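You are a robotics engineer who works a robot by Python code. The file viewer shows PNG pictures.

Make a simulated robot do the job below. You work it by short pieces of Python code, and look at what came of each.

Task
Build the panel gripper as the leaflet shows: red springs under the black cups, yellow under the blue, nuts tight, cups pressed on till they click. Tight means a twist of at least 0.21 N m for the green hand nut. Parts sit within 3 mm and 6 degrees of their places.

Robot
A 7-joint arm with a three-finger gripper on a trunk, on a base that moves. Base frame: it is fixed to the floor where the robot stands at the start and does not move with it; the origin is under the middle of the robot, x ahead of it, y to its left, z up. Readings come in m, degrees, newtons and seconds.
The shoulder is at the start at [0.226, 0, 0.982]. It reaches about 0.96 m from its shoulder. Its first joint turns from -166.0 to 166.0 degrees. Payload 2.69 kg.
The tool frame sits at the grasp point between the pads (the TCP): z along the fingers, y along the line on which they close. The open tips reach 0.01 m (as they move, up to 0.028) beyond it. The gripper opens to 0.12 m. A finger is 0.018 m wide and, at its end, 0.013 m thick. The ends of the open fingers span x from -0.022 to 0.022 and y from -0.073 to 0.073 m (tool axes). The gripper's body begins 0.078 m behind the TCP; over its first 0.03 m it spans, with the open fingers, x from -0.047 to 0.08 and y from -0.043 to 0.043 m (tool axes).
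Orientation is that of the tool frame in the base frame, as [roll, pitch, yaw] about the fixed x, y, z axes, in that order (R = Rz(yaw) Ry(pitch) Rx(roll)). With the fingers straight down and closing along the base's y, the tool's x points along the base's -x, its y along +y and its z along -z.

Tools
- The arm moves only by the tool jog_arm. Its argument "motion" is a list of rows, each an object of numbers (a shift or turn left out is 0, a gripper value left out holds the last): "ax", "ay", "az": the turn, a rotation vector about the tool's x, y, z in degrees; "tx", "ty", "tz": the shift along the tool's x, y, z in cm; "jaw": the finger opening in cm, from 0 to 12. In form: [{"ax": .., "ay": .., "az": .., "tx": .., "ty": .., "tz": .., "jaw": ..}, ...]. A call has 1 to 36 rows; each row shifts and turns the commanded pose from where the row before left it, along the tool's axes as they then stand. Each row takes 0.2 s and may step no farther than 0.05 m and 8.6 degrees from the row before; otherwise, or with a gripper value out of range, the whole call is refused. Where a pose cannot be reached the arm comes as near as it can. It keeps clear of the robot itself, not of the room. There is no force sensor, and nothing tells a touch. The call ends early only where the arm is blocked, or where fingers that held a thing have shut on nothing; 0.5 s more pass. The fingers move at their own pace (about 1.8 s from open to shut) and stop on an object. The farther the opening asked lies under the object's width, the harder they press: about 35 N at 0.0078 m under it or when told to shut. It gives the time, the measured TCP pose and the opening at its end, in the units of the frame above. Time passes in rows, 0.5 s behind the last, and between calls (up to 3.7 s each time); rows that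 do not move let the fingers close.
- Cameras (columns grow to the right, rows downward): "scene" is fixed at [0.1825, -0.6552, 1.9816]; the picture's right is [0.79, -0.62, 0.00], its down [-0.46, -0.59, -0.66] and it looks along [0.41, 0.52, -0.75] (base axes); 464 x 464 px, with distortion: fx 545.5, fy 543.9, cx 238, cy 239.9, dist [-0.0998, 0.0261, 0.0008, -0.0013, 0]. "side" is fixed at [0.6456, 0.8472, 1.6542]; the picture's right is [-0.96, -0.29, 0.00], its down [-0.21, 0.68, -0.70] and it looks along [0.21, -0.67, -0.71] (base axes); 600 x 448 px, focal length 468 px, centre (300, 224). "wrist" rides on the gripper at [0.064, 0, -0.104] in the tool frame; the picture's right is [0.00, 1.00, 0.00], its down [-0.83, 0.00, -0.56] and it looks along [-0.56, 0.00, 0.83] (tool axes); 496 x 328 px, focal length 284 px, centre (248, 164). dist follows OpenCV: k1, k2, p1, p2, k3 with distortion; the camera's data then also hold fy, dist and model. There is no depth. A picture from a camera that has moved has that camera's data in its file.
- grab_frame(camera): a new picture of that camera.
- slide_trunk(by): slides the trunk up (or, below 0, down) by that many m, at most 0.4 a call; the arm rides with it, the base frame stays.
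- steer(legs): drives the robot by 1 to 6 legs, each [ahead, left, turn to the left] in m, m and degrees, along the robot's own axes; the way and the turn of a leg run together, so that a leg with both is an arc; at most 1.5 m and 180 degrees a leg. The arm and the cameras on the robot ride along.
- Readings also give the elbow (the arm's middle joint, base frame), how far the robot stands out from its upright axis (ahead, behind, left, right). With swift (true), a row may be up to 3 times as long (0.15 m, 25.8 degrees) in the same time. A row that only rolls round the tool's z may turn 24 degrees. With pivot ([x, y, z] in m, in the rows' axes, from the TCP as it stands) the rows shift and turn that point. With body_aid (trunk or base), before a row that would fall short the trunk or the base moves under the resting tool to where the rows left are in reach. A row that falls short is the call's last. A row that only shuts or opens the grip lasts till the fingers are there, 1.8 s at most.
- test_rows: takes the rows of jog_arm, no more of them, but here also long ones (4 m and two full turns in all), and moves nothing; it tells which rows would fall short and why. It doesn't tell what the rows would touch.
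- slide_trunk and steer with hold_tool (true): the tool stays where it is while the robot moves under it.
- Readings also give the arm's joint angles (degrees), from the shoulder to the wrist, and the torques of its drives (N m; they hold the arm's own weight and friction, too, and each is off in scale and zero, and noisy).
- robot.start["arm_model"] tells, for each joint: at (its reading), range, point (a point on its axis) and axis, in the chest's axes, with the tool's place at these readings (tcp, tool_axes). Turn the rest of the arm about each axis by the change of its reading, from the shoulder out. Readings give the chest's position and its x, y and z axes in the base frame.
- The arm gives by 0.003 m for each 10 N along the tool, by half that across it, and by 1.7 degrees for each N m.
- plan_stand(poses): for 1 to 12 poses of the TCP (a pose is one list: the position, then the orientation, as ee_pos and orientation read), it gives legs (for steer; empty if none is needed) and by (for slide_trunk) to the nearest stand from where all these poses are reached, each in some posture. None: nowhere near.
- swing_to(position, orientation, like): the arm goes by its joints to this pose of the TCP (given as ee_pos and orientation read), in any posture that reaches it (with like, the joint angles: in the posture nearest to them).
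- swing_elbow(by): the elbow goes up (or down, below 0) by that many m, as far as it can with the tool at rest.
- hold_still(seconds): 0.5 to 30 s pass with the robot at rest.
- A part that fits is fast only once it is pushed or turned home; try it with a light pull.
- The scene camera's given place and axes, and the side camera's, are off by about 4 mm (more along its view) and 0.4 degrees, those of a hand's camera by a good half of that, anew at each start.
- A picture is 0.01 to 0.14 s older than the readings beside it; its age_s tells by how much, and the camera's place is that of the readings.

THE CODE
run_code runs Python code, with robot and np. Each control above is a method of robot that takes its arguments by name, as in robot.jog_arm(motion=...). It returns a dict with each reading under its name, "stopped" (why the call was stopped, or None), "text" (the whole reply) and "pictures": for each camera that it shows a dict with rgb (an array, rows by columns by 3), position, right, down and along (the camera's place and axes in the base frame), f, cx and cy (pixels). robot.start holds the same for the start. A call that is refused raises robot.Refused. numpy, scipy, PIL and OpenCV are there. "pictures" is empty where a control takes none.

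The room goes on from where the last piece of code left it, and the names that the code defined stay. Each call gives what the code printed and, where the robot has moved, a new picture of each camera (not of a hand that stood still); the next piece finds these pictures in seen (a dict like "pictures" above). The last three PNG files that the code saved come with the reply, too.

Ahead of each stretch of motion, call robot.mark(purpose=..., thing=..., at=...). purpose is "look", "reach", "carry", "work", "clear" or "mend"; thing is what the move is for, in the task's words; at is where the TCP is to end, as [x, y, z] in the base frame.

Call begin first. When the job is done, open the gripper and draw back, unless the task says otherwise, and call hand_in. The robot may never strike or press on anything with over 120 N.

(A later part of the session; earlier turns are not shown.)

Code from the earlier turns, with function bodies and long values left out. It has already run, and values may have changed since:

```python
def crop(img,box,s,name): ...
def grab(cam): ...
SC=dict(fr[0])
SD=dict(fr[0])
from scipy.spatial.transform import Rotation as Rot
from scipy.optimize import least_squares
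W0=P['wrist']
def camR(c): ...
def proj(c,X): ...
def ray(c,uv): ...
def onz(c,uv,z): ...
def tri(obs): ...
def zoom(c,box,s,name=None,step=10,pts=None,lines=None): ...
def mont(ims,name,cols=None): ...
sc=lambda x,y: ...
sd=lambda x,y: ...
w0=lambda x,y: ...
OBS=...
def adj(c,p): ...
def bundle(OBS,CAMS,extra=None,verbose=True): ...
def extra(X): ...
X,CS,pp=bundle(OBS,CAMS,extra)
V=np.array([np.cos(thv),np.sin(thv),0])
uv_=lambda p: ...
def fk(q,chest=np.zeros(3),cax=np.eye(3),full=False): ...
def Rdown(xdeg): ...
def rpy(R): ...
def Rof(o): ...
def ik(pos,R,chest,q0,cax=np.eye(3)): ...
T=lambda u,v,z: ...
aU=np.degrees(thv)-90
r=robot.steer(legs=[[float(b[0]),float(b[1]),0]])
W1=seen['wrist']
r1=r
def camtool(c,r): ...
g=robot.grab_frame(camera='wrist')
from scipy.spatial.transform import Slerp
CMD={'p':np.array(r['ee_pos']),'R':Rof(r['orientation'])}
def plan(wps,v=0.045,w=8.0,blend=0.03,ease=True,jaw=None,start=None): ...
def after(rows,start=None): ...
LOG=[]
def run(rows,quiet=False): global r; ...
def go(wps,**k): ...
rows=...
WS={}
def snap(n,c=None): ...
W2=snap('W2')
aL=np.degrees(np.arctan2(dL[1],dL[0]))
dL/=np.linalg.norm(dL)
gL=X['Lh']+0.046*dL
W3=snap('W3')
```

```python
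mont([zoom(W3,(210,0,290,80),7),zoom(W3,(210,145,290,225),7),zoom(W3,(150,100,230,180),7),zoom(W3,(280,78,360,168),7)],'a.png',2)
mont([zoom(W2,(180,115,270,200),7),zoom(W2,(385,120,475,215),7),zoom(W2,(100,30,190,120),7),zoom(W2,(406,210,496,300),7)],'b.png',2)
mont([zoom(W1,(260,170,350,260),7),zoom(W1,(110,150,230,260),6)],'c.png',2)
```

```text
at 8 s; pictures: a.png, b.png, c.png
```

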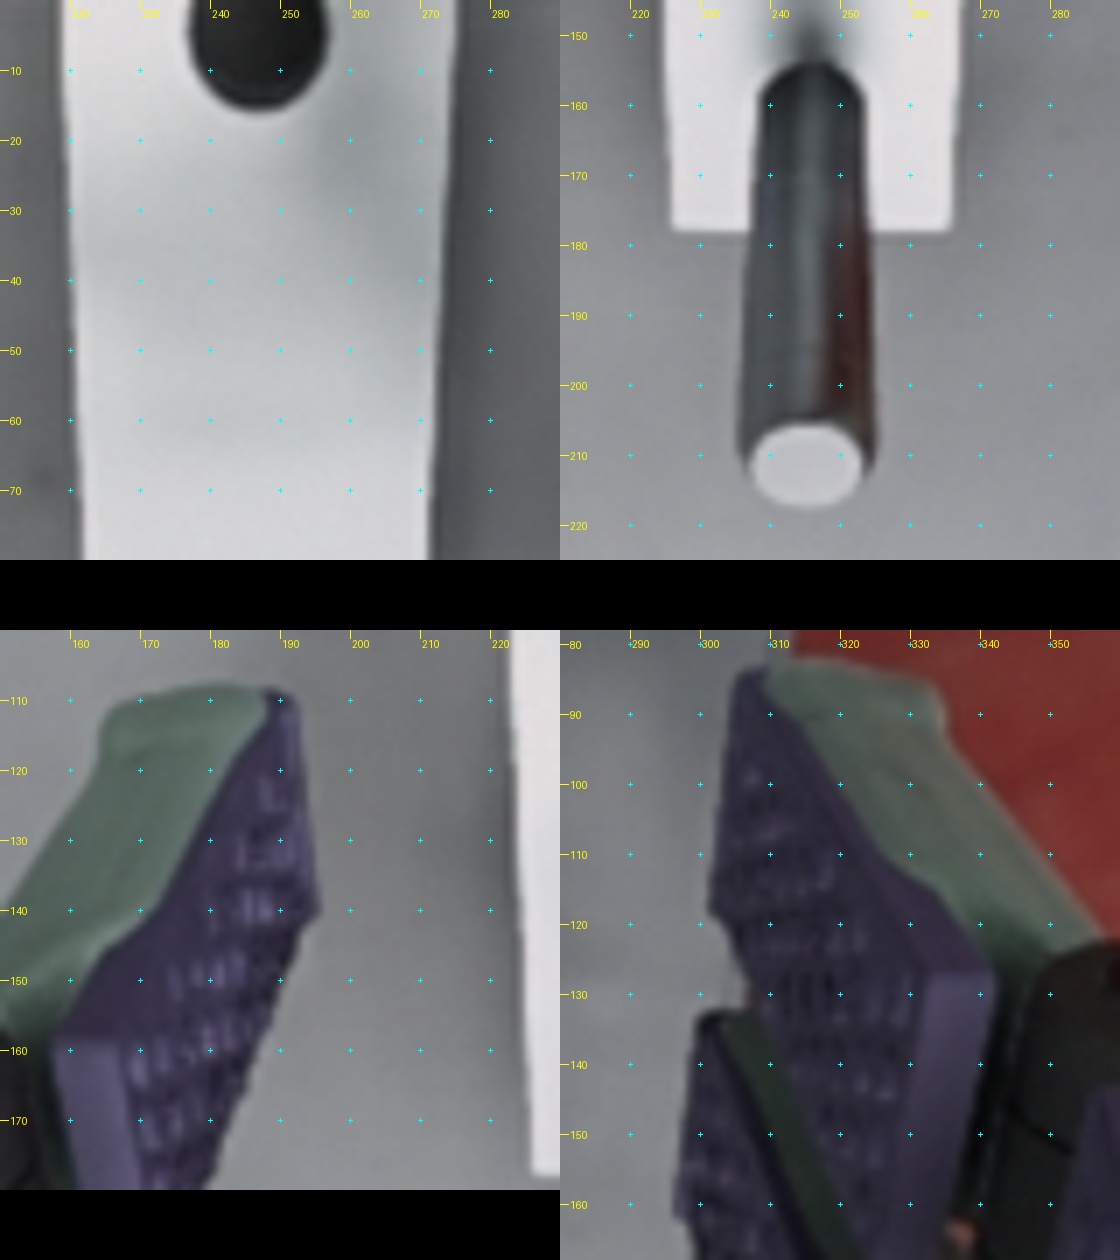

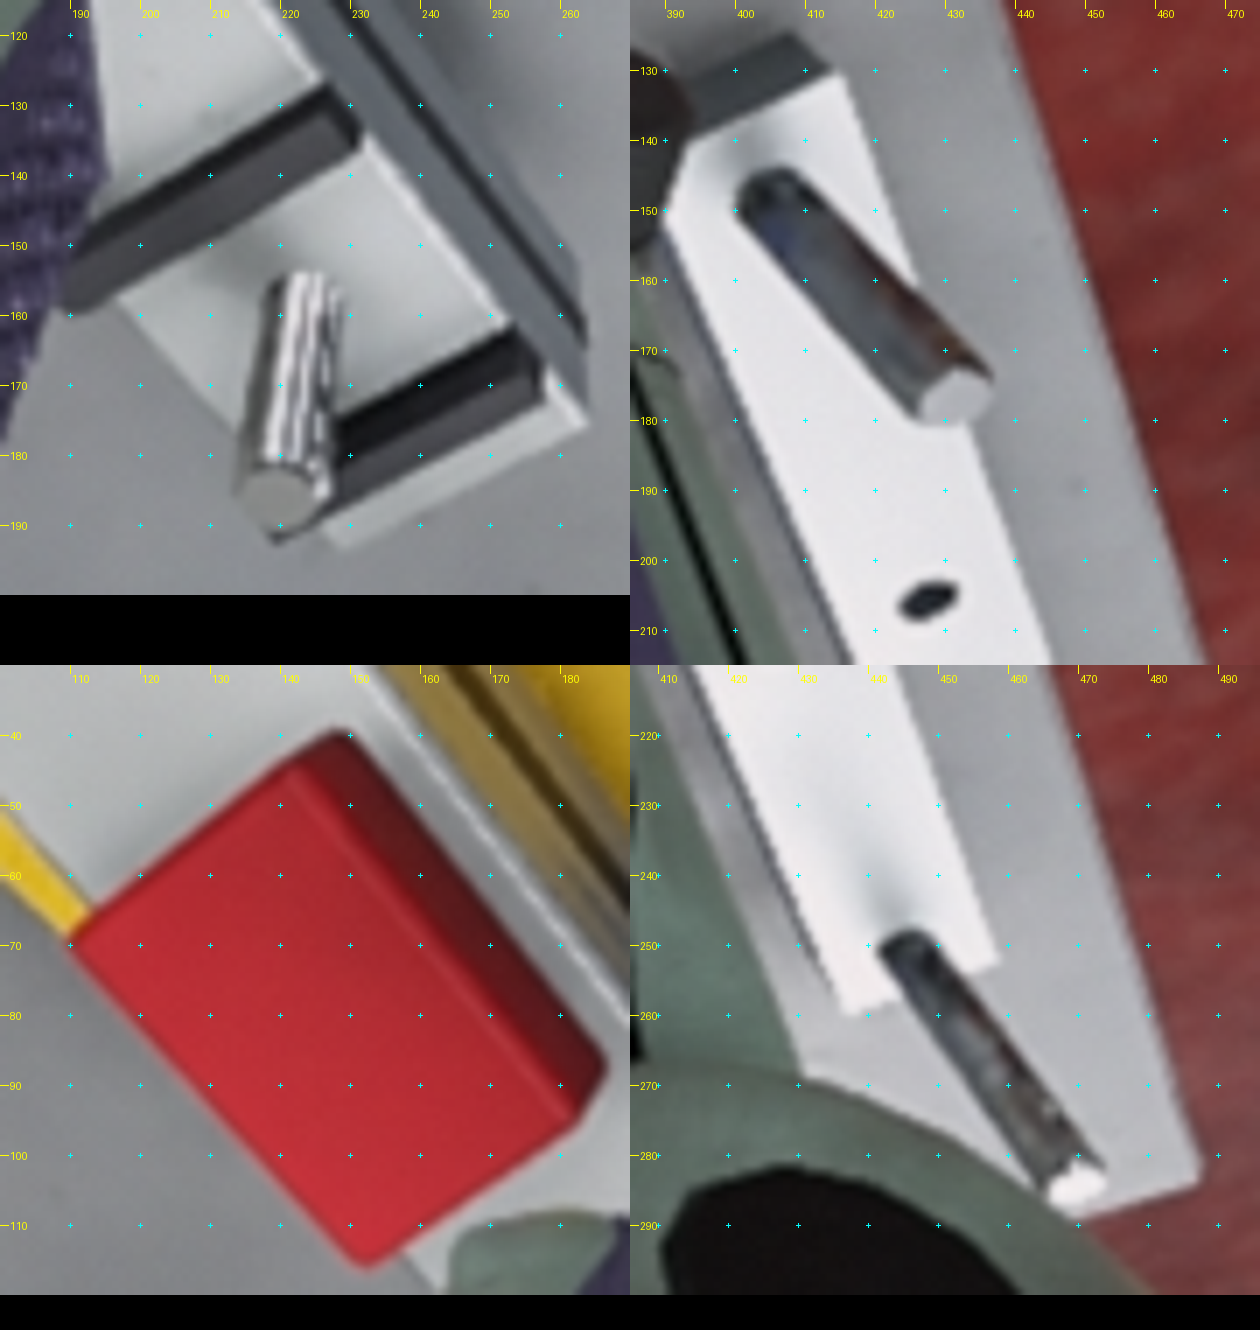

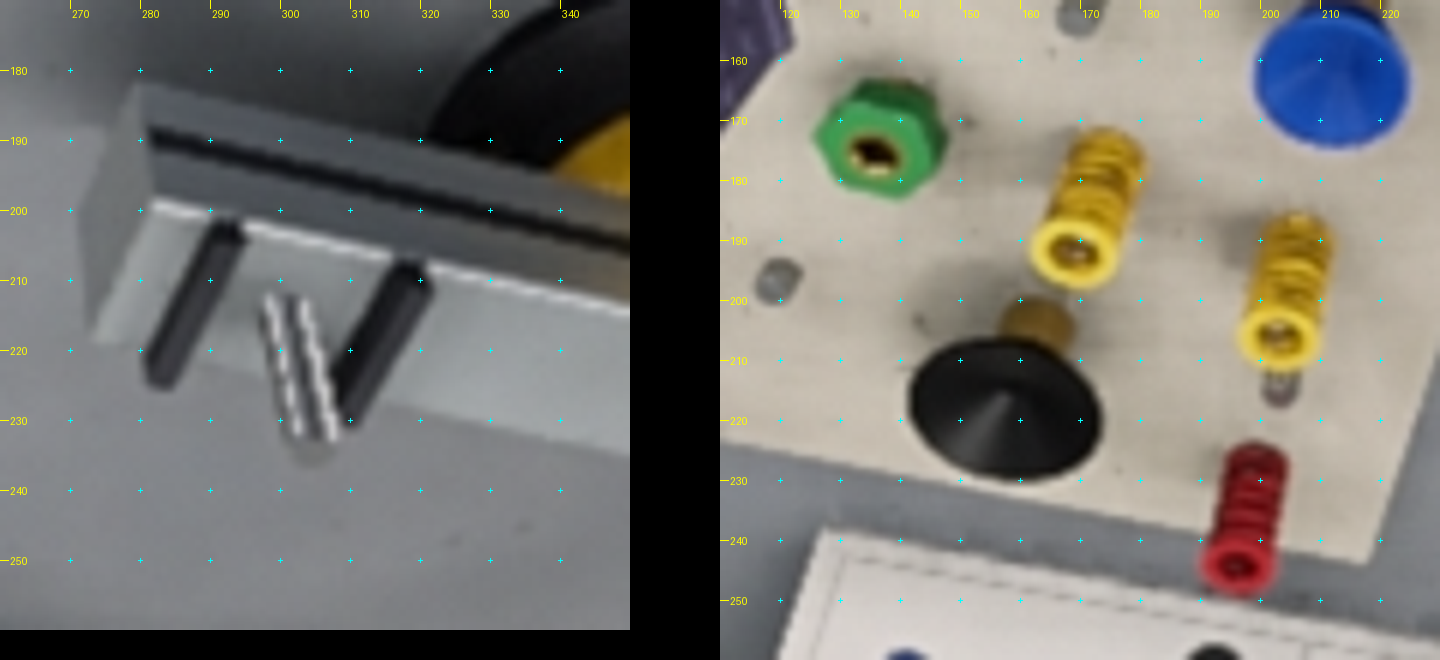

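```python
W0=dict(W0); W0['r']={k:v for k,v in robot.start.items() if k!='pictures'}; W0['cmd']=None; WS['W0']=W0
W1=dict(W1); W1['r']={k:v for k,v in r1.items() if k!='pictures'}; W1['cmd']={'p':np.array(r1['ee_pos']),'R':Rof(r1['orientation'])}; WS['W1']=W1
LOG.insert(0,(dict(W1['cmd']),r1))
def add(cn,**kw):
    for k,v in kw.items(): OBS.setdefault(k,{})[cn]=v
w1=lambda x,y:(110+(x-720)/6,150+y/6); w1b=lambda x,y:(20+x/3.4,y/3.4)
add('W1',nutA=w1(875,154),yelB=w1(1076,254),yelA=w1(1279,339),redA=w1(1237,568),blackA=w1(1006,410),blueA=w1(1332,80),m2=w1(1368,564),p6=w1(779,281),m1=w1b(866,254),m4=w1b(24,7),redB=w1b(431,342),blueB=w1b(252,316),p1=w1b(708,345),p2=w1b(533,297),p3=w1b(511,514),p5=w1b(177,436),st2=(304.8,234.3))
add('W2',st1=(219.8,185.7),Lp2=(431.2,176.7),Lh=(427.5,205.7),Lp1=(469.7,284.0),Lc1=(459,252.5),Lc2=(437.1,260.4),Sh=(169.2,255.2),bc2=(264.3,175.8),bc3=(229,193.7))
add('W3',Lh=(246.8,5.0),Lp1=(245.3,211.5),Lc1=(265.9,178.1),Lc2=(225.8,177.9))
add('SD',Lc2=(238.6,416.5),bc2=(288.3,253.0),bc3=(273.6,245.4))
del OBS['bc1']
for k in ('st1','st2'): pass
SIG={('st1','SC'):1,('st1','SD'):1,('st2','SC'):1,('st2','SD'):1}
M0p=np.array([0.064,0,-0.104]); a=np.arctan2(0.556,0.831); M0R=np.array([[0,1,0],[-np.cos(a),0,-np.sin(a)],[-np.sin(a),0,np.cos(a)]])
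def mkcam(p,R,Mp,MR,rgb=None):
    Rc=MR@R.T; return {'position':p+R@Mp,'right':Rc[0],'down':Rc[1],'along':Rc[2],'f':W0['f'],'cx':248.,'cy':164.,'rgb':rgb}
rv=lambda v:Rot.from_rotvec(v).as_matrix(); lg=lambda R:Rot.from_matrix(R).as_rotvec()
FING=[((0.009,-0.0273),(192.6,108.8)),((-0.009,-0.0273),(195.7,140.7)),((0.022,0.0273),(304.8,84)),((0.004,0.0273),(301,118.8)),((-0.004,0.0273),(299.6,132.5)),((-0.022,0.0273),(296,161.8))]
GROUPS=[['m1','m2','m3','m4'],['blueA','blueB'],['blackA','blackB'],['nutA','nutB'],['redA','redB','yelA','yelB'],['Lh','Sh','Lc1','Lc2','Sc1','Sc2'],['Lp1','Lp2','Sp1','Sp2'],['st1','st2']]
PC=np.array([0.8,0.1,0.95])
def bundle2(verbose=True):
    global X,CS,Mp,MR,G
    names=[k for k in OBS if len(OBS[k])>1 or k in X]; wn=[c for c in WS if any(c in OBS[k] for k in names)]
    C={'SC':SC,'SD':SD,**WS}
    X0=np.array([X[k] if k in X else tri([(C[c],np.array(uv)) for c,uv in OBS[k].items()])[0] for k in names])
    gm=[camtool(c,c['r']) for c in WS.values()]; gp=np.mean([g[0] for g in gm],0); gR=Rot.from_matrix(np.array([g[1] for g in gm])).mean().as_matrix()
    n0=25+6*len(wn)
    idx={cn:[i for i,k in enumerate(names) if cn in OBS[k]] for cn in ['SC','SD']+wn}
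    ob={cn:np.array([OBS[names[i]][cn] for i in idx[cn]]) for cn in idx}
    sg={cn:np.array([[SIG.get((names[i],cn),0.3 if cn[0]=='S' else 0.45)] for i in idx[cn]]) for cn in idx}
    Lp=np.array([l[0]['p'] for l in LOG]); LR=Rot.from_matrix(np.array([l[0]['R'] for l in LOG])); Rp=np.array([l[1]['ee_pos'] for l in LOG]); RR=Rot.from_euler('xyz',[l[1]['orientation'] for l in LOG],degrees=True)
    RW={cn:Rof(WS[cn]['r']['orientation']) for cn in wn}; RC={cn:camR(WS[cn]) for cn in wn}
    def unpack(p):
        cs={'SC':adj(SC,p[0:6]),'SD':adj(SD,p[6:12])}; Mp=gp+p[12:15]; MR=rv(p[15:18])@gR; G=(p[18:21],rv(p[21:24])); tp={}
        for i,cn in enumerate(wn):
            d=p[25+6*i:31+6*i]; tp[cn]=(np.array(WS[cn]['r']['ee_pos'])+d[:3],rv(d[3:])@RW[cn]); cs[cn]=mkcam(*tp[cn],Mp,MR,WS[cn]['rgb']); cs[cn]['tool']=tp[cn]
        return cs,Mp,MR,G,tp
    def f(p):
        cs,Mp,MR,G,tp=unpack(p); XX=p[n0:].reshape(-1,3); res=[]
        for cn,c in cs.items(): res.append(((proj(c,XX[idx[cn]])-ob[cn])/sg[cn]).ravel())
        s=np.array([.003,.003,.005,*np.radians([.3,.3,.3])]); res+=[p[0:6]/s,p[6:12]/s,p[12:18]/(s*.55)]
        res+=[((PC+G[0]+(Lp-PC)@G[1].T-Rp)/.0009).ravel(),((Rot.from_matrix(G[1])*LR*RR.inv()).as_rotvec()/np.radians(.15)).ravel()]
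        for cn in wn:
            P_,R_=tp[cn]; w=WS[cn]
            res+=[(P_+R_@gp-w['position'])/.0007,lg((gR@R_.T)@RC[cn].T)/np.radians(.1)]
            if w['cmd'] is not None: res+=[(PC+G[0]+G[1]@(w['cmd']['p']-PC)-P_)/.0005,lg(G[1]@w['cmd']['R']@R_.T)/np.radians(.12)]
        ct=mkcam(np.zeros(3),np.eye(3),Mp,MR)
        res+=[((proj(ct,[(a[0],a[1],0.0265+p[24]) for a,b in FING])-np.array([b for a,b in FING]))/0.8).ravel(),[p[24]/.001]]
        Xd=dict(zip(names,XX))
        for g in GROUPS:
            z=np.array([Xd[k][2] for k in g]); res.append((z-z.mean())/0.0003)
        return np.concatenate(res)
    s=least_squares(f,np.r_[np.zeros(n0),X0.ravel()],x_scale=0.001,loss='soft_l1',f_scale=1.5,max_nfev=15); p=s.x
    CS,Mp,MR,G,tp=unpack(p); X=dict(zip(names,p[n0:].reshape(-1,3)))
    if verbose:
        print('cost',s.cost,len(s.fun),len(p)); [print(n,p[i:i+3]*1000,np.degrees(p[i+3:i+6])) for n,i in (('SC',0),('SD',6),('mount',12),('G',18))]
        print('Mp',Mp,'MR vs nominal',np.degrees(lg(MR@M0R.T)),'given',gp,np.degrees(lg(gR@M0R.T)),'tip',0.0265+p[24])
        for cn in wn:
            w=WS[cn]; P_,R_=tp[cn]
            print(cn,'vs given cam',((P_+R_@gp-w['position'])*1000).round(1),np.degrees(lg((gR@R_.T)@RC[cn].T)).round(2),'vs cmd',None if w['cmd'] is None else (((P_-(PC+G[0]+G[1]@(w['cmd']['p']-PC)))*1000).round(1),np.degrees(lg(R_@(G[1]@w['cmd']['R']).T)).round(2)),'rms',np.sqrt(np.mean((proj(CS[cn],np.array([X[names[i]] for i in idx[cn]]))-ob[cn])**2)).round(2))
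def applyG():
    global G
    for c in [CMD]+[l[0] for l in LOG]+[w['cmd'] for w in WS.values() if w['cmd'] is not None]:
        c['p']=PC+G[0]+G[1]@(c['p']-PC); c['R']=G[1]@c['R']
    G=(np.zeros(3),np.eye(3))
import time; t=time.time(); bundle2(); print(time.time()-t)
for k in X: print(k,X[k],uv_(X[k]),[np.round(proj(CS[c],X[k])[0]-uv,1) for c,uv in OBS[k].items()])
```

```text
cost 40.35342466618381 341 157
SC [-0.9074  1.968   2.0124] [ 0.158  -0.1931 -0.2093]
SD [ 0.8417 -2.3594  0.0794] [ 0.269  -0.0344  0.0485]
mount [ 1.8843  1.382  -1.2147] [0.0305 0.1659 0.0877]
G [-0.9229  1.323  -1.3799] [0.0369 0.079  0.0232]
Mp [ 0.0645  0.0006 -0.1043] MR vs nominal [0.0383 0.012  0.3528] given [ 0.0626 -0.0007 -0.1031] [ 0.0073 -0.1538  0.2651] tip 0.027240024948314616
W2 vs given cam [ 0.1 -0.7  0.1] [-0.06  0.01  0.06] vs cmd (array([-0.6,  0.3, -0.6]), array([-0.05,  0.1 , -0.09])) rms 0.18
W3 vs given cam [-0.6 -0.  -0.1] [-0.02 -0.04 -0.03] vs cmd (array([0.6, 0.5, 0.1]), array([ 0.06, -0.08,  0.06])) rms 0.15
W0 vs given cam [ 0.2 -0.   0. ] [0.03 0.02 0.02] vs cmd None rms 0.13
W1 vs given cam [ 1.1  0.6 -0.4] [ 0.06  0.03 -0.04] vs cmd (array([-0.1, -0.7,  0.4]), array([-0.03, -0.07,  0.04])) rms 0.13
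2.026762008666992
m1 [ 0.6299 -0.0681  0.8217] [-0.1561 -0.2011  0.8217] [array([-0.4, -0.3]), array([-0. , -0.3]), array([-0.3, -0.3]), array([-0.1,  0.2])]
m2 [ 0.9563 -0.1652  0.8218] [ 0.1845 -0.2015  0.8218] [array([-0.1, -0. ]), array([-0.1, -0. ]), array([-0.1, -0.1])]
m3 [ 0.87   -0.452   0.8219] [ 0.1832 -0.5009  0.8219] [array([-0.1,  0.2]), array([-0.3,  0.1])]
m4 [ 0.5439 -0.3552  0.8218] [-0.1569 -0.5008  0.8218] [array([-0.1,  0. ]), array([ 0. , -0.2]), array([-0.1, -0. ]), array([0.1, 0.1])]
blueA [ 0.7435 -0.1554  0.8588] [-0.0223 -0.2525  0.8588] [array([-0.1,  0. ]), array([0. , 0.2]), array([-0.2, -0. ]), array([-0.1,  0.2])]
blueB [ 0.6385 -0.2908  0.8587] [-0.0845 -0.4122  0.8587] [array([0., 0.]), array([ 0. , -0.2]), array([0.2, 0.1]), array([ 0.1, -0.1])]
blackA [ 0.8513 -0.2534  0.8586] [ 0.1089 -0.3158  0.8586] [array([-0.1,  0.1]), array([-0. ,  0.2]), array([-0.1,  0.3])]
blackB [ 0.8098 -0.3914  0.8585] [ 0.1083 -0.46    0.8585] [array([-0.1,  0. ]), array([-0.1, -0.1])]
nutA [ 0.7747 -0.2764  0.8443] [ 0.042  -0.3596  0.8443] [array([-0.1,  0. ]), array([0. , 0.2]), array([-0. ,  0.1]), array([-0.2,  0.2])]
nutB [ 0.7483 -0.3418  0.8443] [ 0.0353 -0.4299  0.8443] [array([ 0.2, -0.1]), array([0.2, 0.1]), array([-0., -0.])]
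redA [ 0.9099 -0.1956  0.8631] [ 0.1486 -0.2438  0.8631] [array([0. , 0.2]), array([-0., -0.]), array([0.2, 0. ])]
redB [ 0.6474 -0.2272  0.863 ] [-0.094  -0.3486  0.863 ] [array([-0., -0.]), array([ 0.2, -0. ]), array([0.2, 0.3]), array([-0.2,  0. ])]
yelA [ 0.8212 -0.175   0.8632] [ 0.0578 -0.2492  0.8632] [array([0.1, 0.2]), array([-0.1,  0.2]), array([0., 0.])]
yelB [ 0.7922 -0.2234  0.8631] [ 0.0437 -0.3039  0.8631] [array([-0. , -0.1]), array([-0.1, -0. ]), array([-0.1, -0.1])]
p1 [ 0.6634 -0.13    0.8274] [-0.1063 -0.2509  0.8274] [array([0., 0.]), array([0., 0.]), array([-0.1,  0.1]), array([ 0.1, -0. ])]
p2 [ 0.6432 -0.197   0.8274] [-0.1067 -0.3209  0.8274] [array([0.1, 0. ]), array([0., 0.]), array([0.1, 0.1]), array([ 0., -0.])]
p3 [ 0.7403 -0.2212  0.8299] [-0.0067 -0.3165  0.8299] [array([ 0. , -0.1]), array([0.2, 0.3]), array([-0.1, -0. ]), array([-0.2,  0.2])]
p4 [ 0.7209 -0.2883  0.8292] [-0.0062 -0.3864  0.8292] [array([ 0.1, -0.1]), array([0.1, 0. ]), array([-0. , -0.1])]
p5 [ 0.7002 -0.3553  0.8292] [-0.007  -0.4565  0.8292] [array([ 0.2, -0.1]), array([ 0.1, -0. ]), array([0., 0.]), array([ 0.1, -0.3])]
p6 [ 0.8306 -0.3218  0.8274] [ 0.1085 -0.3874  0.8274] [array([0.1, 0. ]), array([ 0. , -0.1]), array([ 0.2, -0. ]), array([ 0. , -0.1])]
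p7 [ 0.872  -0.1839  0.8277] [ 0.109  -0.2434  0.8277] [array([ 0., -0.]), array([-0.,  0.])]
Lh [0.7965 0.4516 0.8331] [-0.144   0.3445  0.8331] [array([0.1, 0.2]), array([ 0. , -0.1]), array([ 0.3, -0.1]), array([-0.1,  0.1])]
Lp1 [0.8257 0.5474 0.8869] [-0.1432  0.4447  0.8869] [array([0. , 0.1]), array([-0. ,  0.2]), array([-0. ,  0.2]), array([-0. , -0.2])]
Lp2 [0.7673 0.3556 0.8868] [-0.1446  0.2442  0.8868] [array([0.1, 0.6]), array([-0. ,  0.1]), array([0.1, 0.1])]
Lc1 [0.8157 0.5673 0.8331] [-0.1584  0.4609  0.8331] [array([ 0.2, -0.4]), array([0.2, 0. ]), array([-0.1, -0.1]), array([0. , 0.1])]
Sh [1.0896 0.2533 0.8332] [0.1934 0.2377 0.8332] [array([ 0.2, -0. ]), array([-0. ,  0.1]), array([ 0.1, -0.2])]
Sp1 [1.0933 0.315  0.8867] [0.1795 0.2978 0.8867] [array([-0.2, -0.2]), array([-0. , -0.2])]
Sp2 [1.0832 0.1918 0.8867] [0.2048 0.1769 0.8867] [array([-0.1, -0.2]), array([ 0. , -0.2])]
Sc1 [1.0806 0.3321 0.8331] [0.1624 0.3107 0.8331] [array([ 0.1, -0.5]), array([ 0.2, -0. ])]
Sc2 [1.0679 0.1767 0.8332] [0.1944 0.158  0.8332] [array([-0.2,  0.4]), array([-0.2, -0.1])]
redblk [0.8456 0.1106 0.9176] [0.     0.0315 0.9176] [array([-0.3,  0.2]), array([-0.2, -0.1])]
st1 [0.8694 0.1896 0.938 ] [0.0004 0.114  0.938 ] [array([-0. , -0.7]), array([-0.8, -0.9]), array([ 0. , -0.1])]
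st2 [ 0.8026 -0.0304  0.938 ] [-0.0011 -0.1159  0.938 ] [array([ 0.1, -0.3]), array([-0.1,  0.2]), array([-0., -0.])]
Lc2 [0.8452 0.5586 0.8332] [-0.1277  0.4609  0.8332] [array([-0.4, -0.4]), array([0.2, 0.3]), array([ 0. , -0.1])]
bc2 [0.8606 0.2281 0.9005] [-0.0189  0.1484  0.9005] [array([ 0.1, -0.1]), array([-0.2, -0.1])]
bc3 [0.8971 0.217  0.9003] [0.0192 0.1482 0.9003] [array([-0.1,  0.1]), array([0.1, 0.1])]
at 8 s; pictures: none, as the robot has not moved
```

```python
applyG()
dL=X['Lp1']-X['Lp2']; aL=np.degrees(np.arctan2(dL[1],dL[0])); dL[2]=0; dL/=np.linalg.norm(dL); print(aL)
gL=X['Lh']+0.046*dL; gL[2]=0.851
rows=plan([(gL,Rdown(aL+180))],v=0.02,jaw=4.2)+[dict(jaw=1.8)]
run(rows)
W4=snap('W4')
def camnow(c,cmd=None):
    cmd=cmd or c['cmd']; return mkcam(cmd['p'],cmd['R'],Mp,MR,c['rgb'])
zoom(W4,(0,0,496,328),2.8,'a.png',step=20,pts=proj(camnow(W4),np.array(list(X.values()))))
```

```text
73.08668070065515
t 9.9 stop None uvz [-0.1432  0.3893  0.8521] err mm [ 0.1 -1.3  1.1] deg [ 0.1  -0.03  0.01] open 0.03 
   q [-99.9, 101.2, 82.9, 105.0, 77.4, 93.8, 99.7] tq [1.06, 16.43, -9.48, -1.55, -0.22, -0.14, -0.11] chest [0.3699, 0.1533, 0.9811]
W4 cam in tool(read) [ 0.0623 -0.0006 -0.1032] (cmd) [ 0.0638 -0.0011 -0.1042] regrab diff [0. 0. 0.]
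at 10 s; pictures: scene, wrist, side, a.png
```

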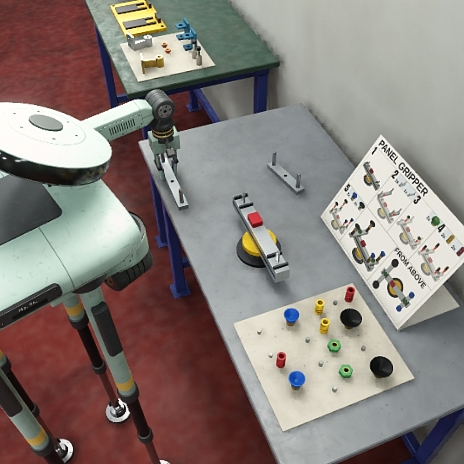

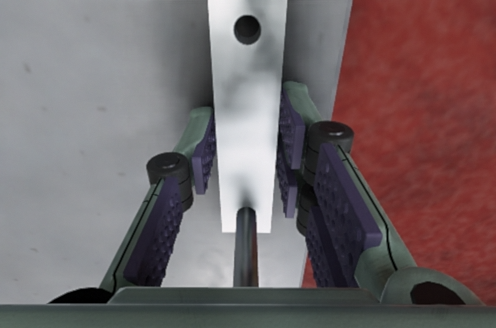

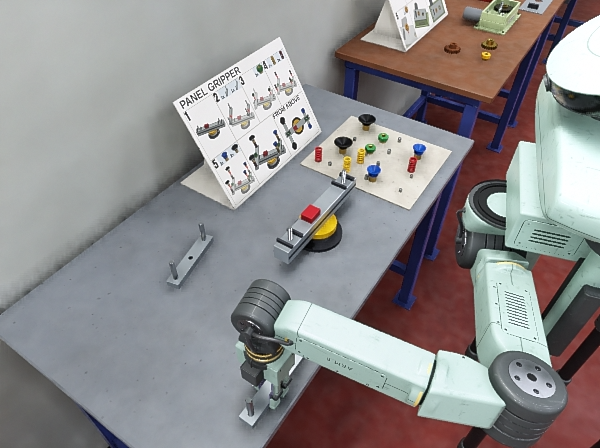

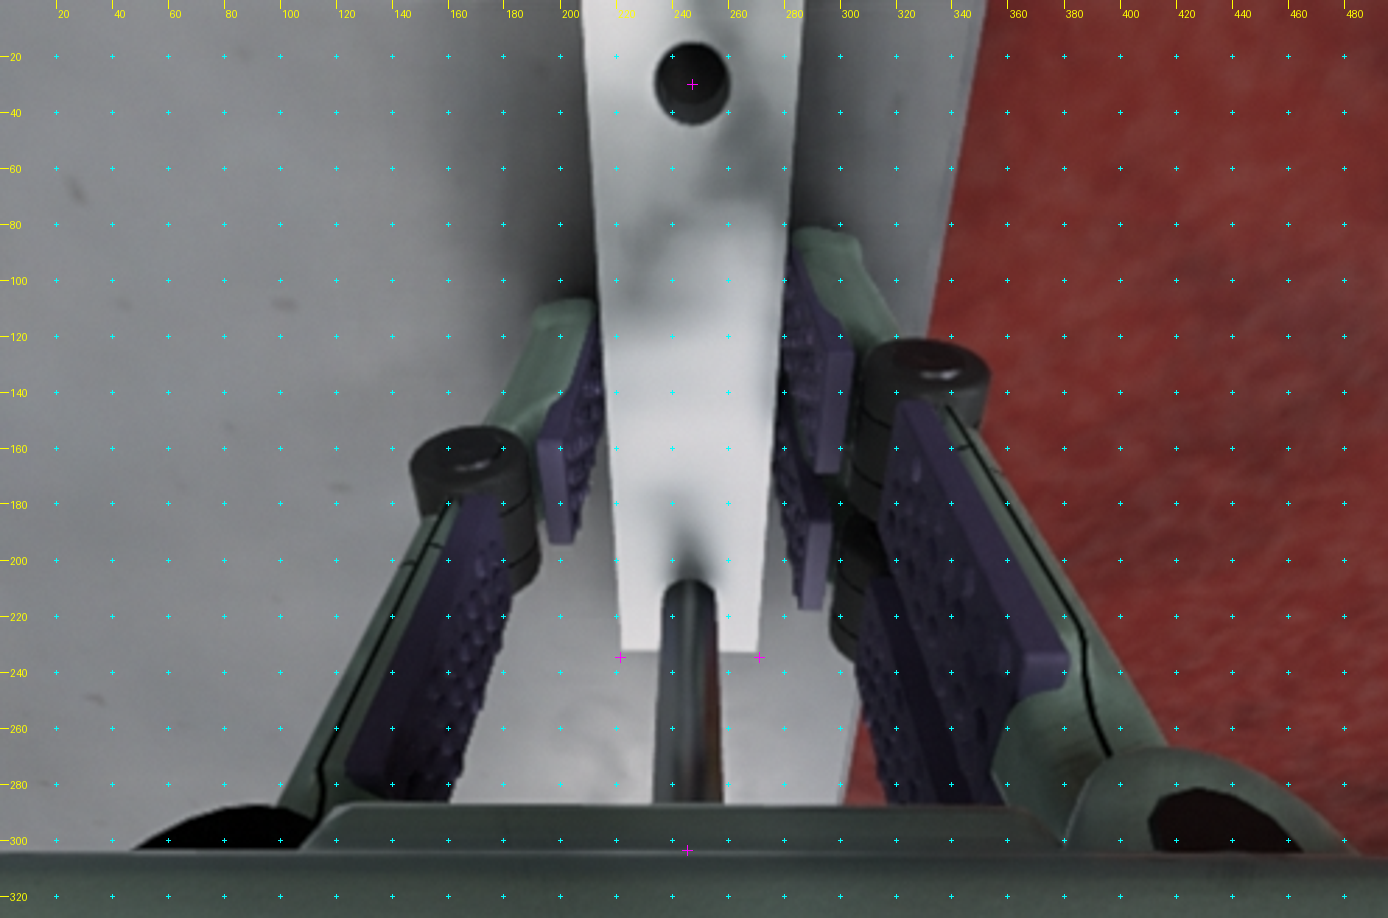

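```python
d=X['st1']-X['st2']; aB=np.degrees(np.arctan2(d[1],d[0])); print(aB)
RL=Rdown(aB+90); pL=X['st1']-RL@np.array([0.046,0,0]); pL[2]=0.938+0.030+0.012
rows=plan([(gL+[0,0,0.06],Rdown(aL+180),0.03),(T(-0.09,0.32,0.985),Rdown(228)),(pL+[0,0,0.015]+0.02*V,Rdown(aB+93)),(pL,RL,0.015)],blend=0.04)
tt=robot.test_rows(motion=rows+[dict(tz=5)])['text']; print(len(rows),tt)
if 'every row' in tt:
    robot.mark(purpose='carry',thing='long cross arm',at=[float(pL[0]),float(pL[1]),0.9305])
    run(rows); W5=snap('W5')
    zoom(W5,(0,0,496,328),2.8,'a.png',step=20,pts=proj(camnow(W5),np.array(list(X.values()))))
    mont([zoom(W4,(222,5,272,55),12),zoom(W5,(222,5,272,55),12,pts=proj(camnow(W5),X['st1']))],'b.png')
```

```text
73.12672810079992
16 every row is in reach
t 13.7 stop None uvz [0.0474 0.1114 0.9791] err mm [ 0.3 -2.6 -0.9] deg [-0.12 -0.07  0.27] open 0.03 
   q [-59.7, 108.9, 69.2, 103.5, 66.0, 104.5, 145.2] tq [0.67, 16.19, -10.37, -3.99, -0.14, 0.12, 0.05] chest [0.3701, 0.1533, 0.9813]
W5 cam in tool(read) [ 0.0629 -0.0014 -0.1039] (cmd) [ 0.0621 -0.0038 -0.1029] regrab diff [0. 0. 0.]
at 14 s; pictures: scene, wrist, side, a.png, b.png
```

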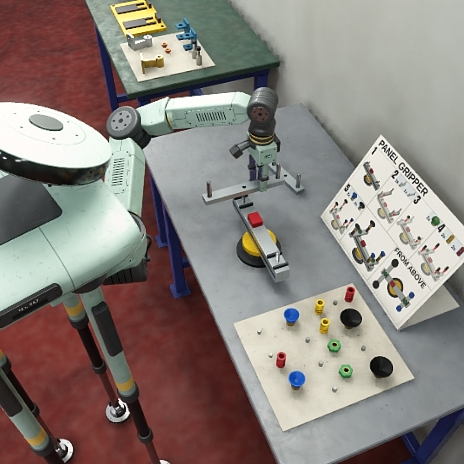

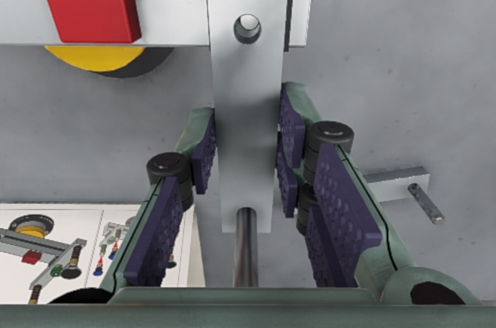

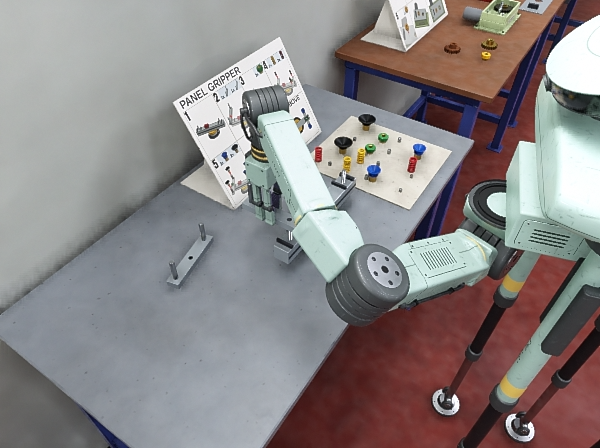

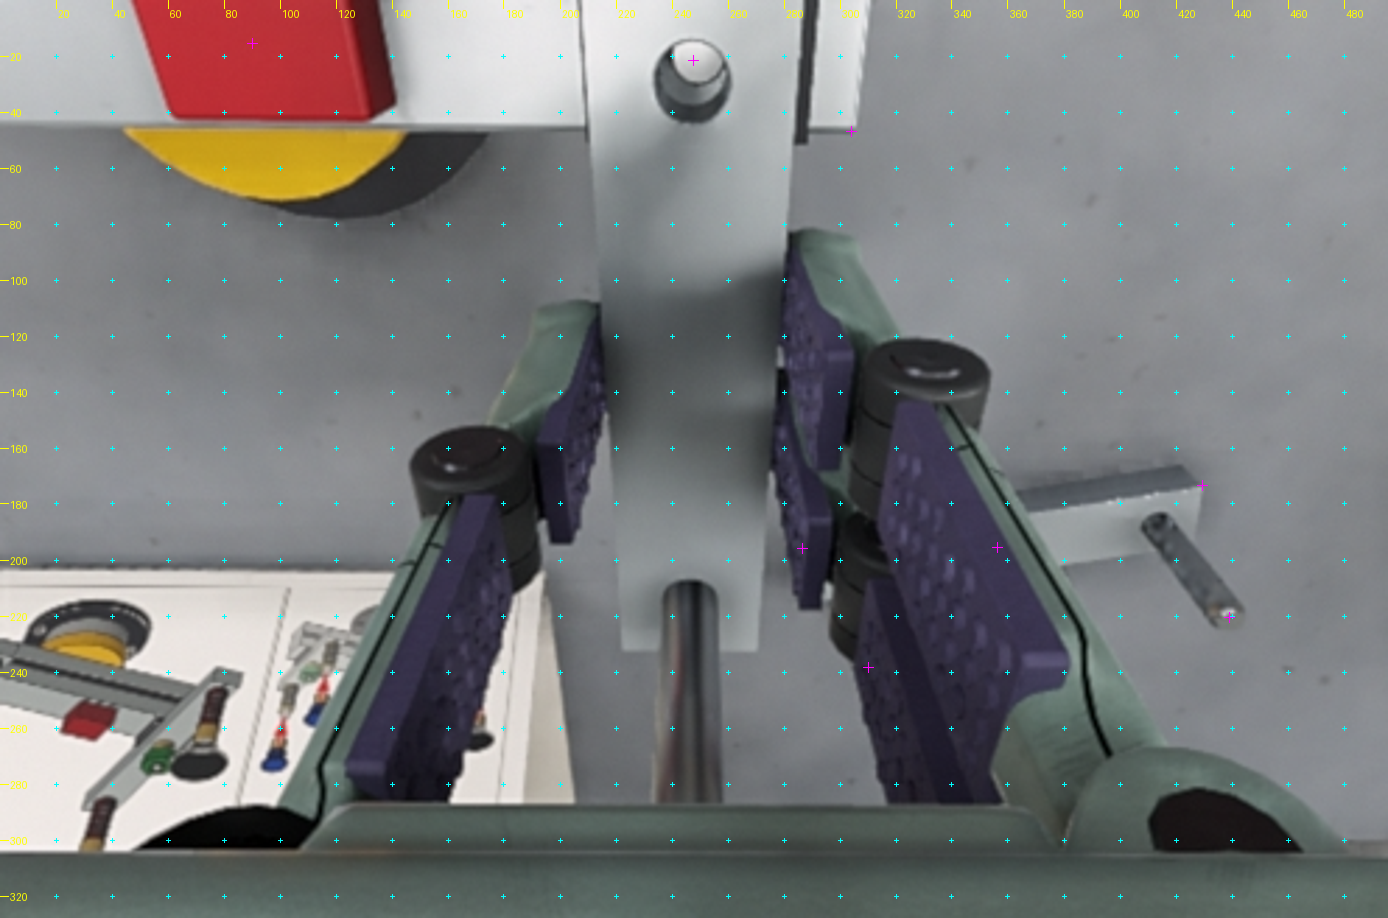

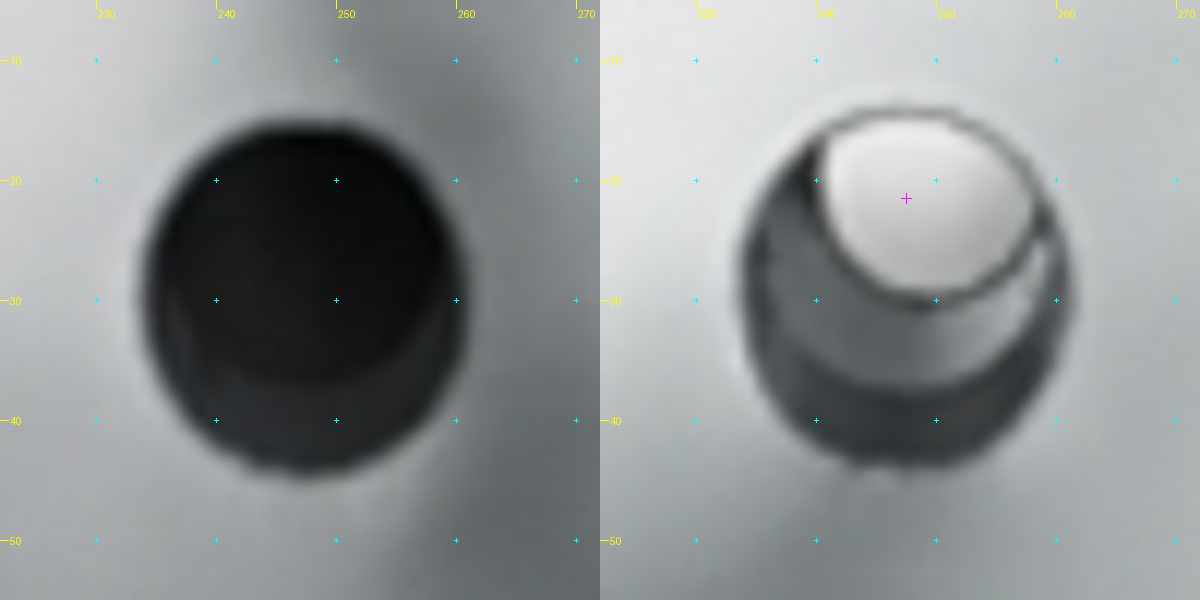

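```python
CT=mkcam(np.zeros(3),np.eye(3),Mp,MR)
def circ(c,ctr,rad,n=48):
    t=np.linspace(0,2*np.pi,n); return proj(c,np.array(ctr)+rad*np.stack([np.cos(t),np.sin(t),0*t],1))
h=onz(CT,(247.4,29.0),0.0183); s=onz(CT,(249.3,20.6),0.0415); print(h,s)
run([dict(tx=float(s[0]-h[0])*100,ty=float(s[1]-h[1])*100,tz=0.5),dict(tz=0.4)])
W6=snap('W6')
zoom(W6,(222,5,272,55),14,'b.png',lines=[circ(CT,h,0.0055),circ(CT,h+[0,0,0.012],0.0055),circ(CT,[h[0],h[1],0.0325],0.004)])
```

```text
[0.0464 0.     0.0183] [0.0465 0.0008 0.0415]
t 14.3 stop None uvz [0.0465 0.1115 0.9704] err mm [-0.6 -2.9 -0.6] deg [-0.1   0.03  0.37] open 0.03 
   q [-60.0, 108.3, 69.7, 104.4, 66.6, 103.9, 145.0] tq [1.37, 16.41, -10.31, -4.22, -0.03, 0.03, -0.02] chest [0.3701, 0.1533, 0.9813]
W6 cam in tool(read) [ 0.0622  0.0005 -0.1025] (cmd) [ 0.0619 -0.0027 -0.1019] regrab diff [0. 0. 0.]
at 14 s; pictures: scene, wrist, side, b.png
```

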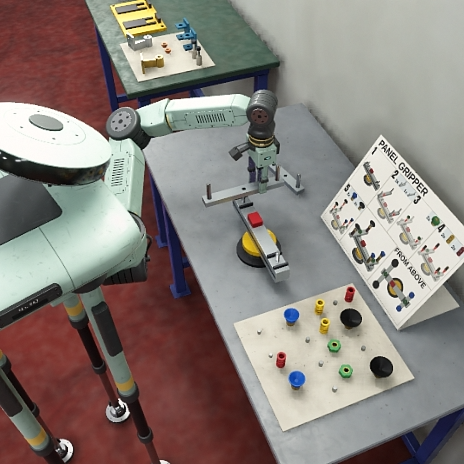

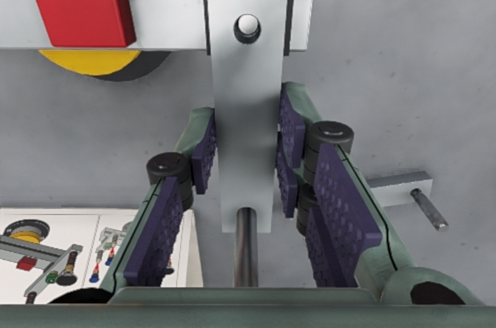

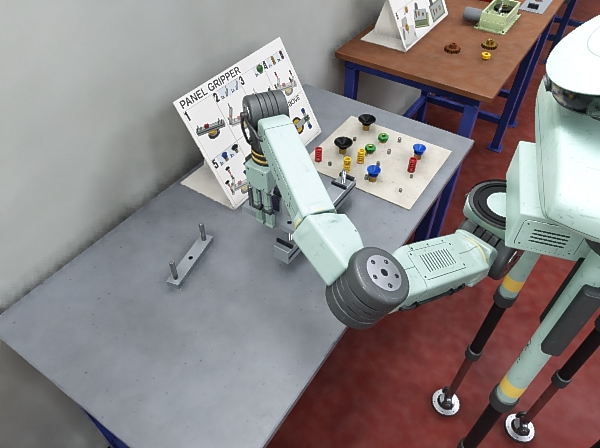

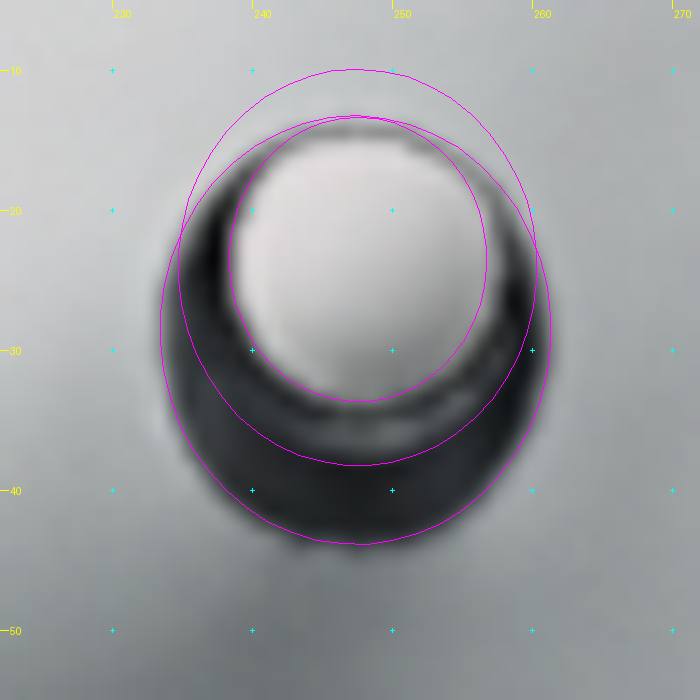

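```python
run([dict(ty=0.015,tz=0.3),dict(tz=0.4),dict(tz=0.8),dict(tz=1.0),dict(tz=0.8),dict(tz=0.45),dict(tz=0.25)])
W7=snap('W7')
zoom(W7,(0,0,496,328),2.8,'a.png',step=20,lines=[circ(CT,h,0.0055),circ(CT,[h[0],h[1],0.0325-0.04],0.004)])
mont([zoom(r['pictures'].get('scene') or grab('scene'),(190,150,310,250),6,step=0),zoom(grab('side'),(230,180,350,280),6,step=0)],'b.png')
```

```text
t 15.9 stop None uvz [0.0457 0.1117 0.9366] err mm [-1.4 -2.7  5.6] deg [-0.07  0.12  0.47] open 0.03 
   q [-60.7, 105.4, 72.4, 107.6, 69.5, 101.5, 144.2] tq [0.85, 14.56, -6.88, -1.83, -0.12, 0.04, 0.01] chest [0.3697, 0.1532, 0.9816]
W7 cam in tool(read) [ 0.0628  0.0015 -0.1035] (cmd) [ 0.0632 -0.0018 -0.1092] regrab diff [0. 0. 0.]
at 16 s; pictures: scene, wrist, side, a.png, b.png
```

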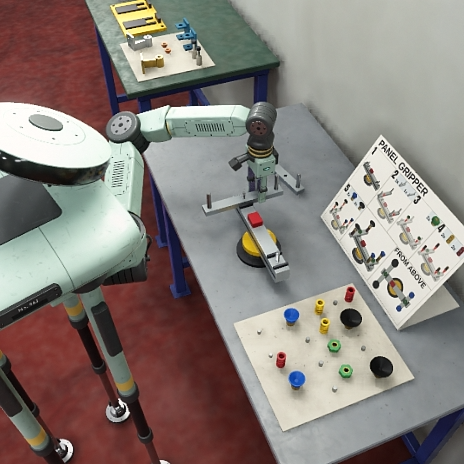

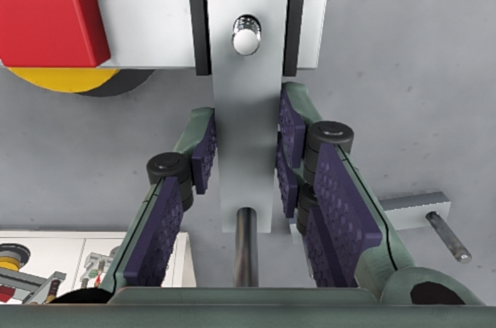

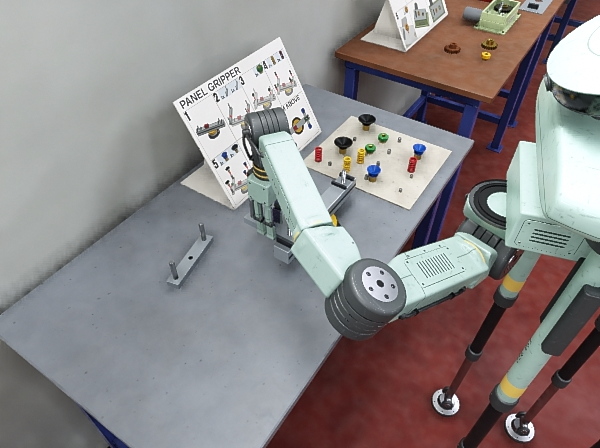

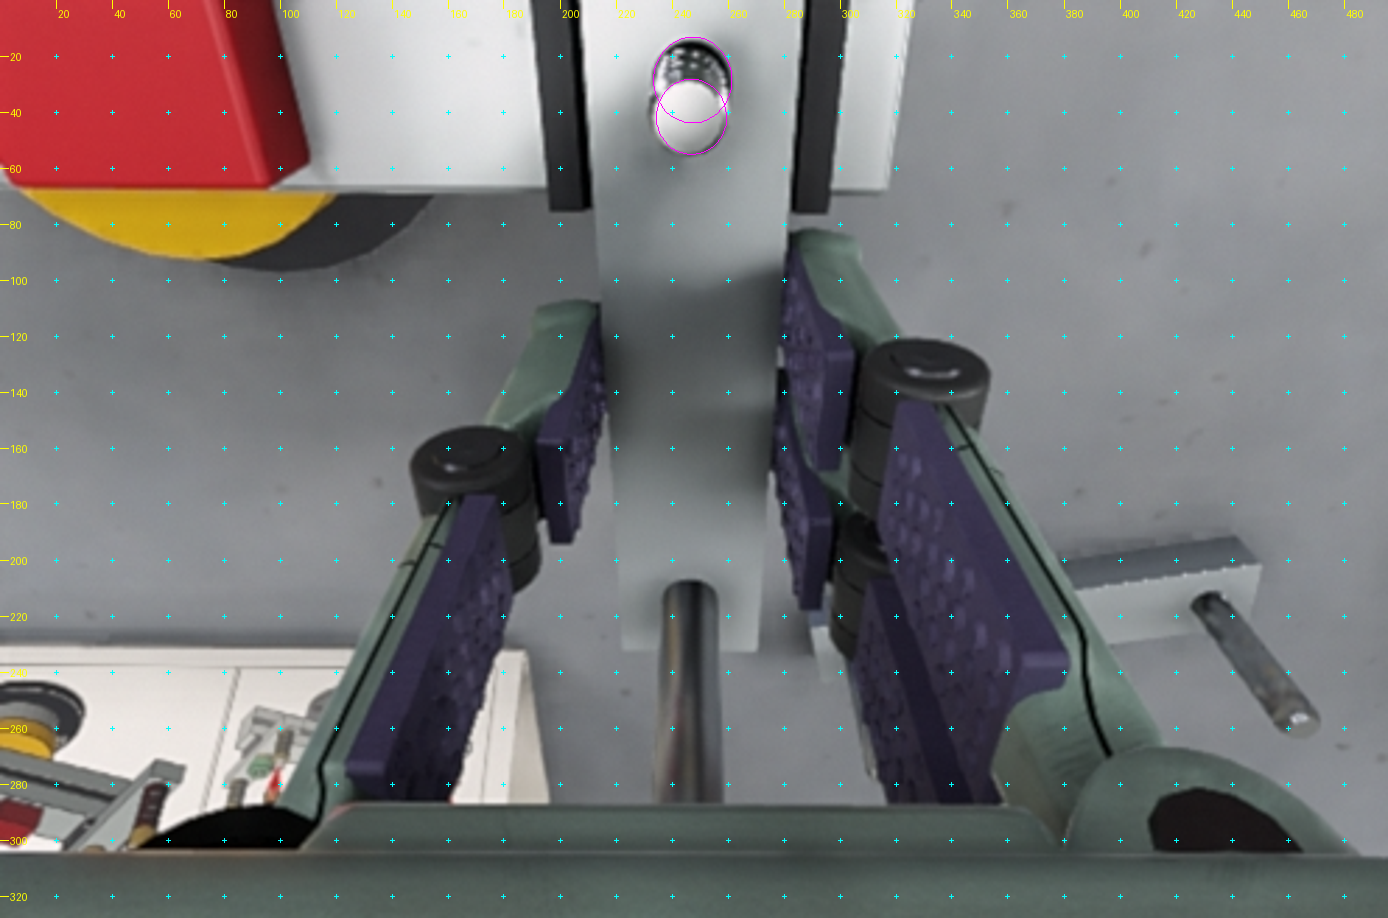

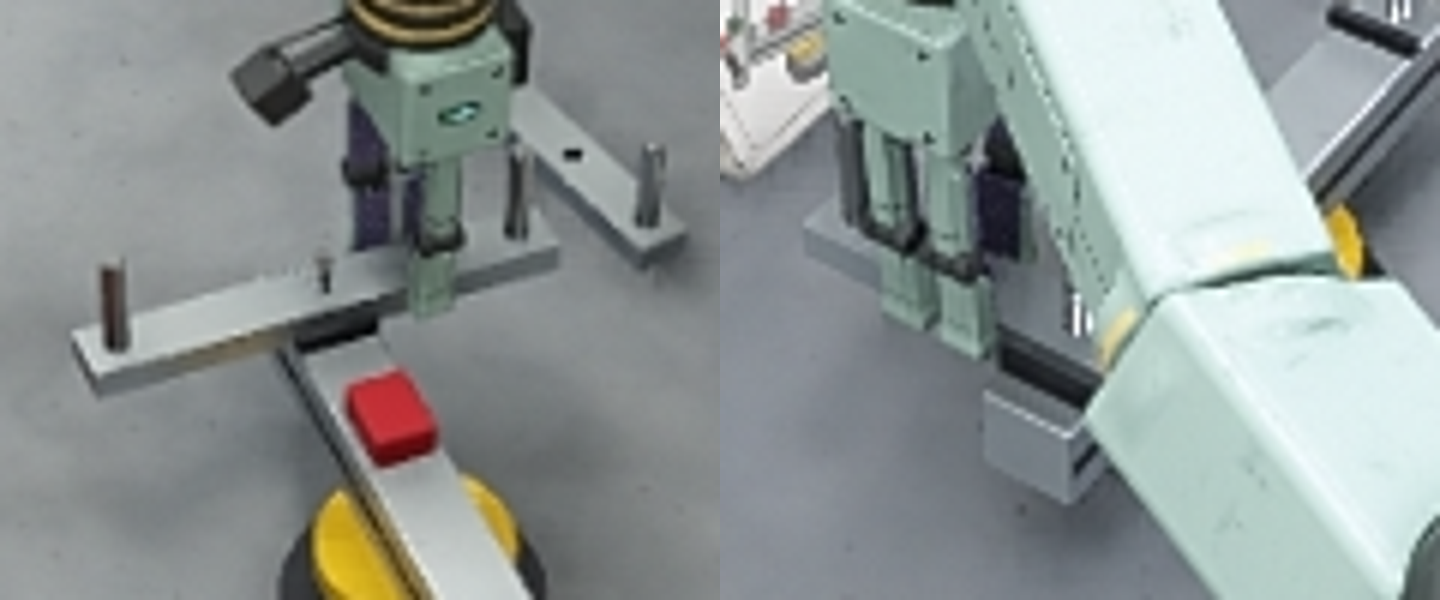

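```python
from scipy.ndimage import map_coordinates,gaussian_filter1d
def ortho(c,cam,z,xr,yr,res=0.0001):
    xs=np.arange(xr[1],xr[0],-res); ys=np.arange(yr[0],yr[1],res); XX,YY=np.meshgrid(xs,ys,indexing='ij')
    uv=proj(cam,np.stack([XX.ravel(),YY.ravel(),np.full(XX.size,z)],1))
    im=np.stack([map_coordinates(c['rgb'][:,:,k].astype(float),[uv[:,1]-.5,uv[:,0]-.5],order=3,mode='nearest').reshape(XX.shape) for k in range(3)],2)
    return im,xs,ys
def edge(c,row,u0,u1,sign):
    g=c['rgb'][row-1:row+2].astype(float).mean((0,2)); d=np.diff(g)*sign; i=u0+np.argmax(d[u0:u1]); w=np.clip(d[i-1:i+2],0,None)
    return (w*np.arange(i-1,i+2)).sum()/w.sum()+1
for row in (2,15,30,45,60):
    e=[edge(W7,row,185,200,-1),edge(W7,row,202,216,1),edge(W7,row,278,291,-1),edge(W7,row,293,308,1)]
    print(row,np.round(e,2),[(onz(CT,(u,row+.5),z)[:2]*1000).round(2) for u,z in zip(e,(0.0303,0.0183,0.0183,0.0303))])
for row in (215,228):
    e=[edge(W4,row,214,226,1),edge(W4,row,266,276,-1)]; print(row,[(onz(CT,(u,row+.5),0.0183)[:2]*1000).round(2) for u in e])
for row in (2,30,60):
    e=[edge(W4,row,202,216,1),edge(W4,row,278,291,-1)]; print(row,[(onz(CT,(u,row+.5),0.0183)[:2]*1000).round(2) for u in e])
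zoom(W7,(180,0,330,130),8,'a.png')
c2=CS['W2']
for p in [(231.8,136.5),(192.5,160),(226,130.5),(253.5,166.3),(258,172)]: print(uv_(onz(c2,p,0.9065)))
```

```text
2 [189.69 207.37 287.5  303.6 ] [array([ 54.44, -23.89]), array([ 55.37, -15.05]), array([55.53, 15.08]), array([54.69, 23.14])]
15 [191.04 208.1  286.51 301.94] [array([ 49.65, -23.84]), array([ 51.01, -15.09]), array([51.17, 15.06]), array([49.91, 22.98])]
30 [192.31 209.11 285.38 300.61] [array([ 43.85, -23.91]), array([ 45.73, -15.08]), array([45.89, 15.04]), array([44.11, 23.05])]
45 [193.69 210.12 284.36 299.02] [array([ 37.73, -23.93]), array([ 40.15, -15.07]), array([40.32, 15.06]), array([37.99, 23.  ])]
60 [195.18 211.01 283.24 297.6 ] [array([ 31.26, -23.9 ]), array([ 34.26, -15.1 ]), array([34.44, 15.04]), array([31.53, 23.03])]
215 [array([-54.42, -15.17]), array([-54.17,  14.87])]
228 [array([-65.33, -15.11]), array([-65.07,  14.86])]
2 [array([ 55.37, -14.89]), array([55.53, 15.  ])]
30 [array([ 45.73, -14.86]), array([45.89, 15.  ])]
60 [array([ 34.26, -14.86]), array([34.43, 15.  ])]
[-0.0194  0.0985  0.9065]
[0.0202 0.0986 0.9065]
[-0.0186  0.0918  0.9065]
[-0.0184  0.1313  0.9065]
[-0.0184  0.1383  0.9065]
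at 16 s; pictures: a.png
```

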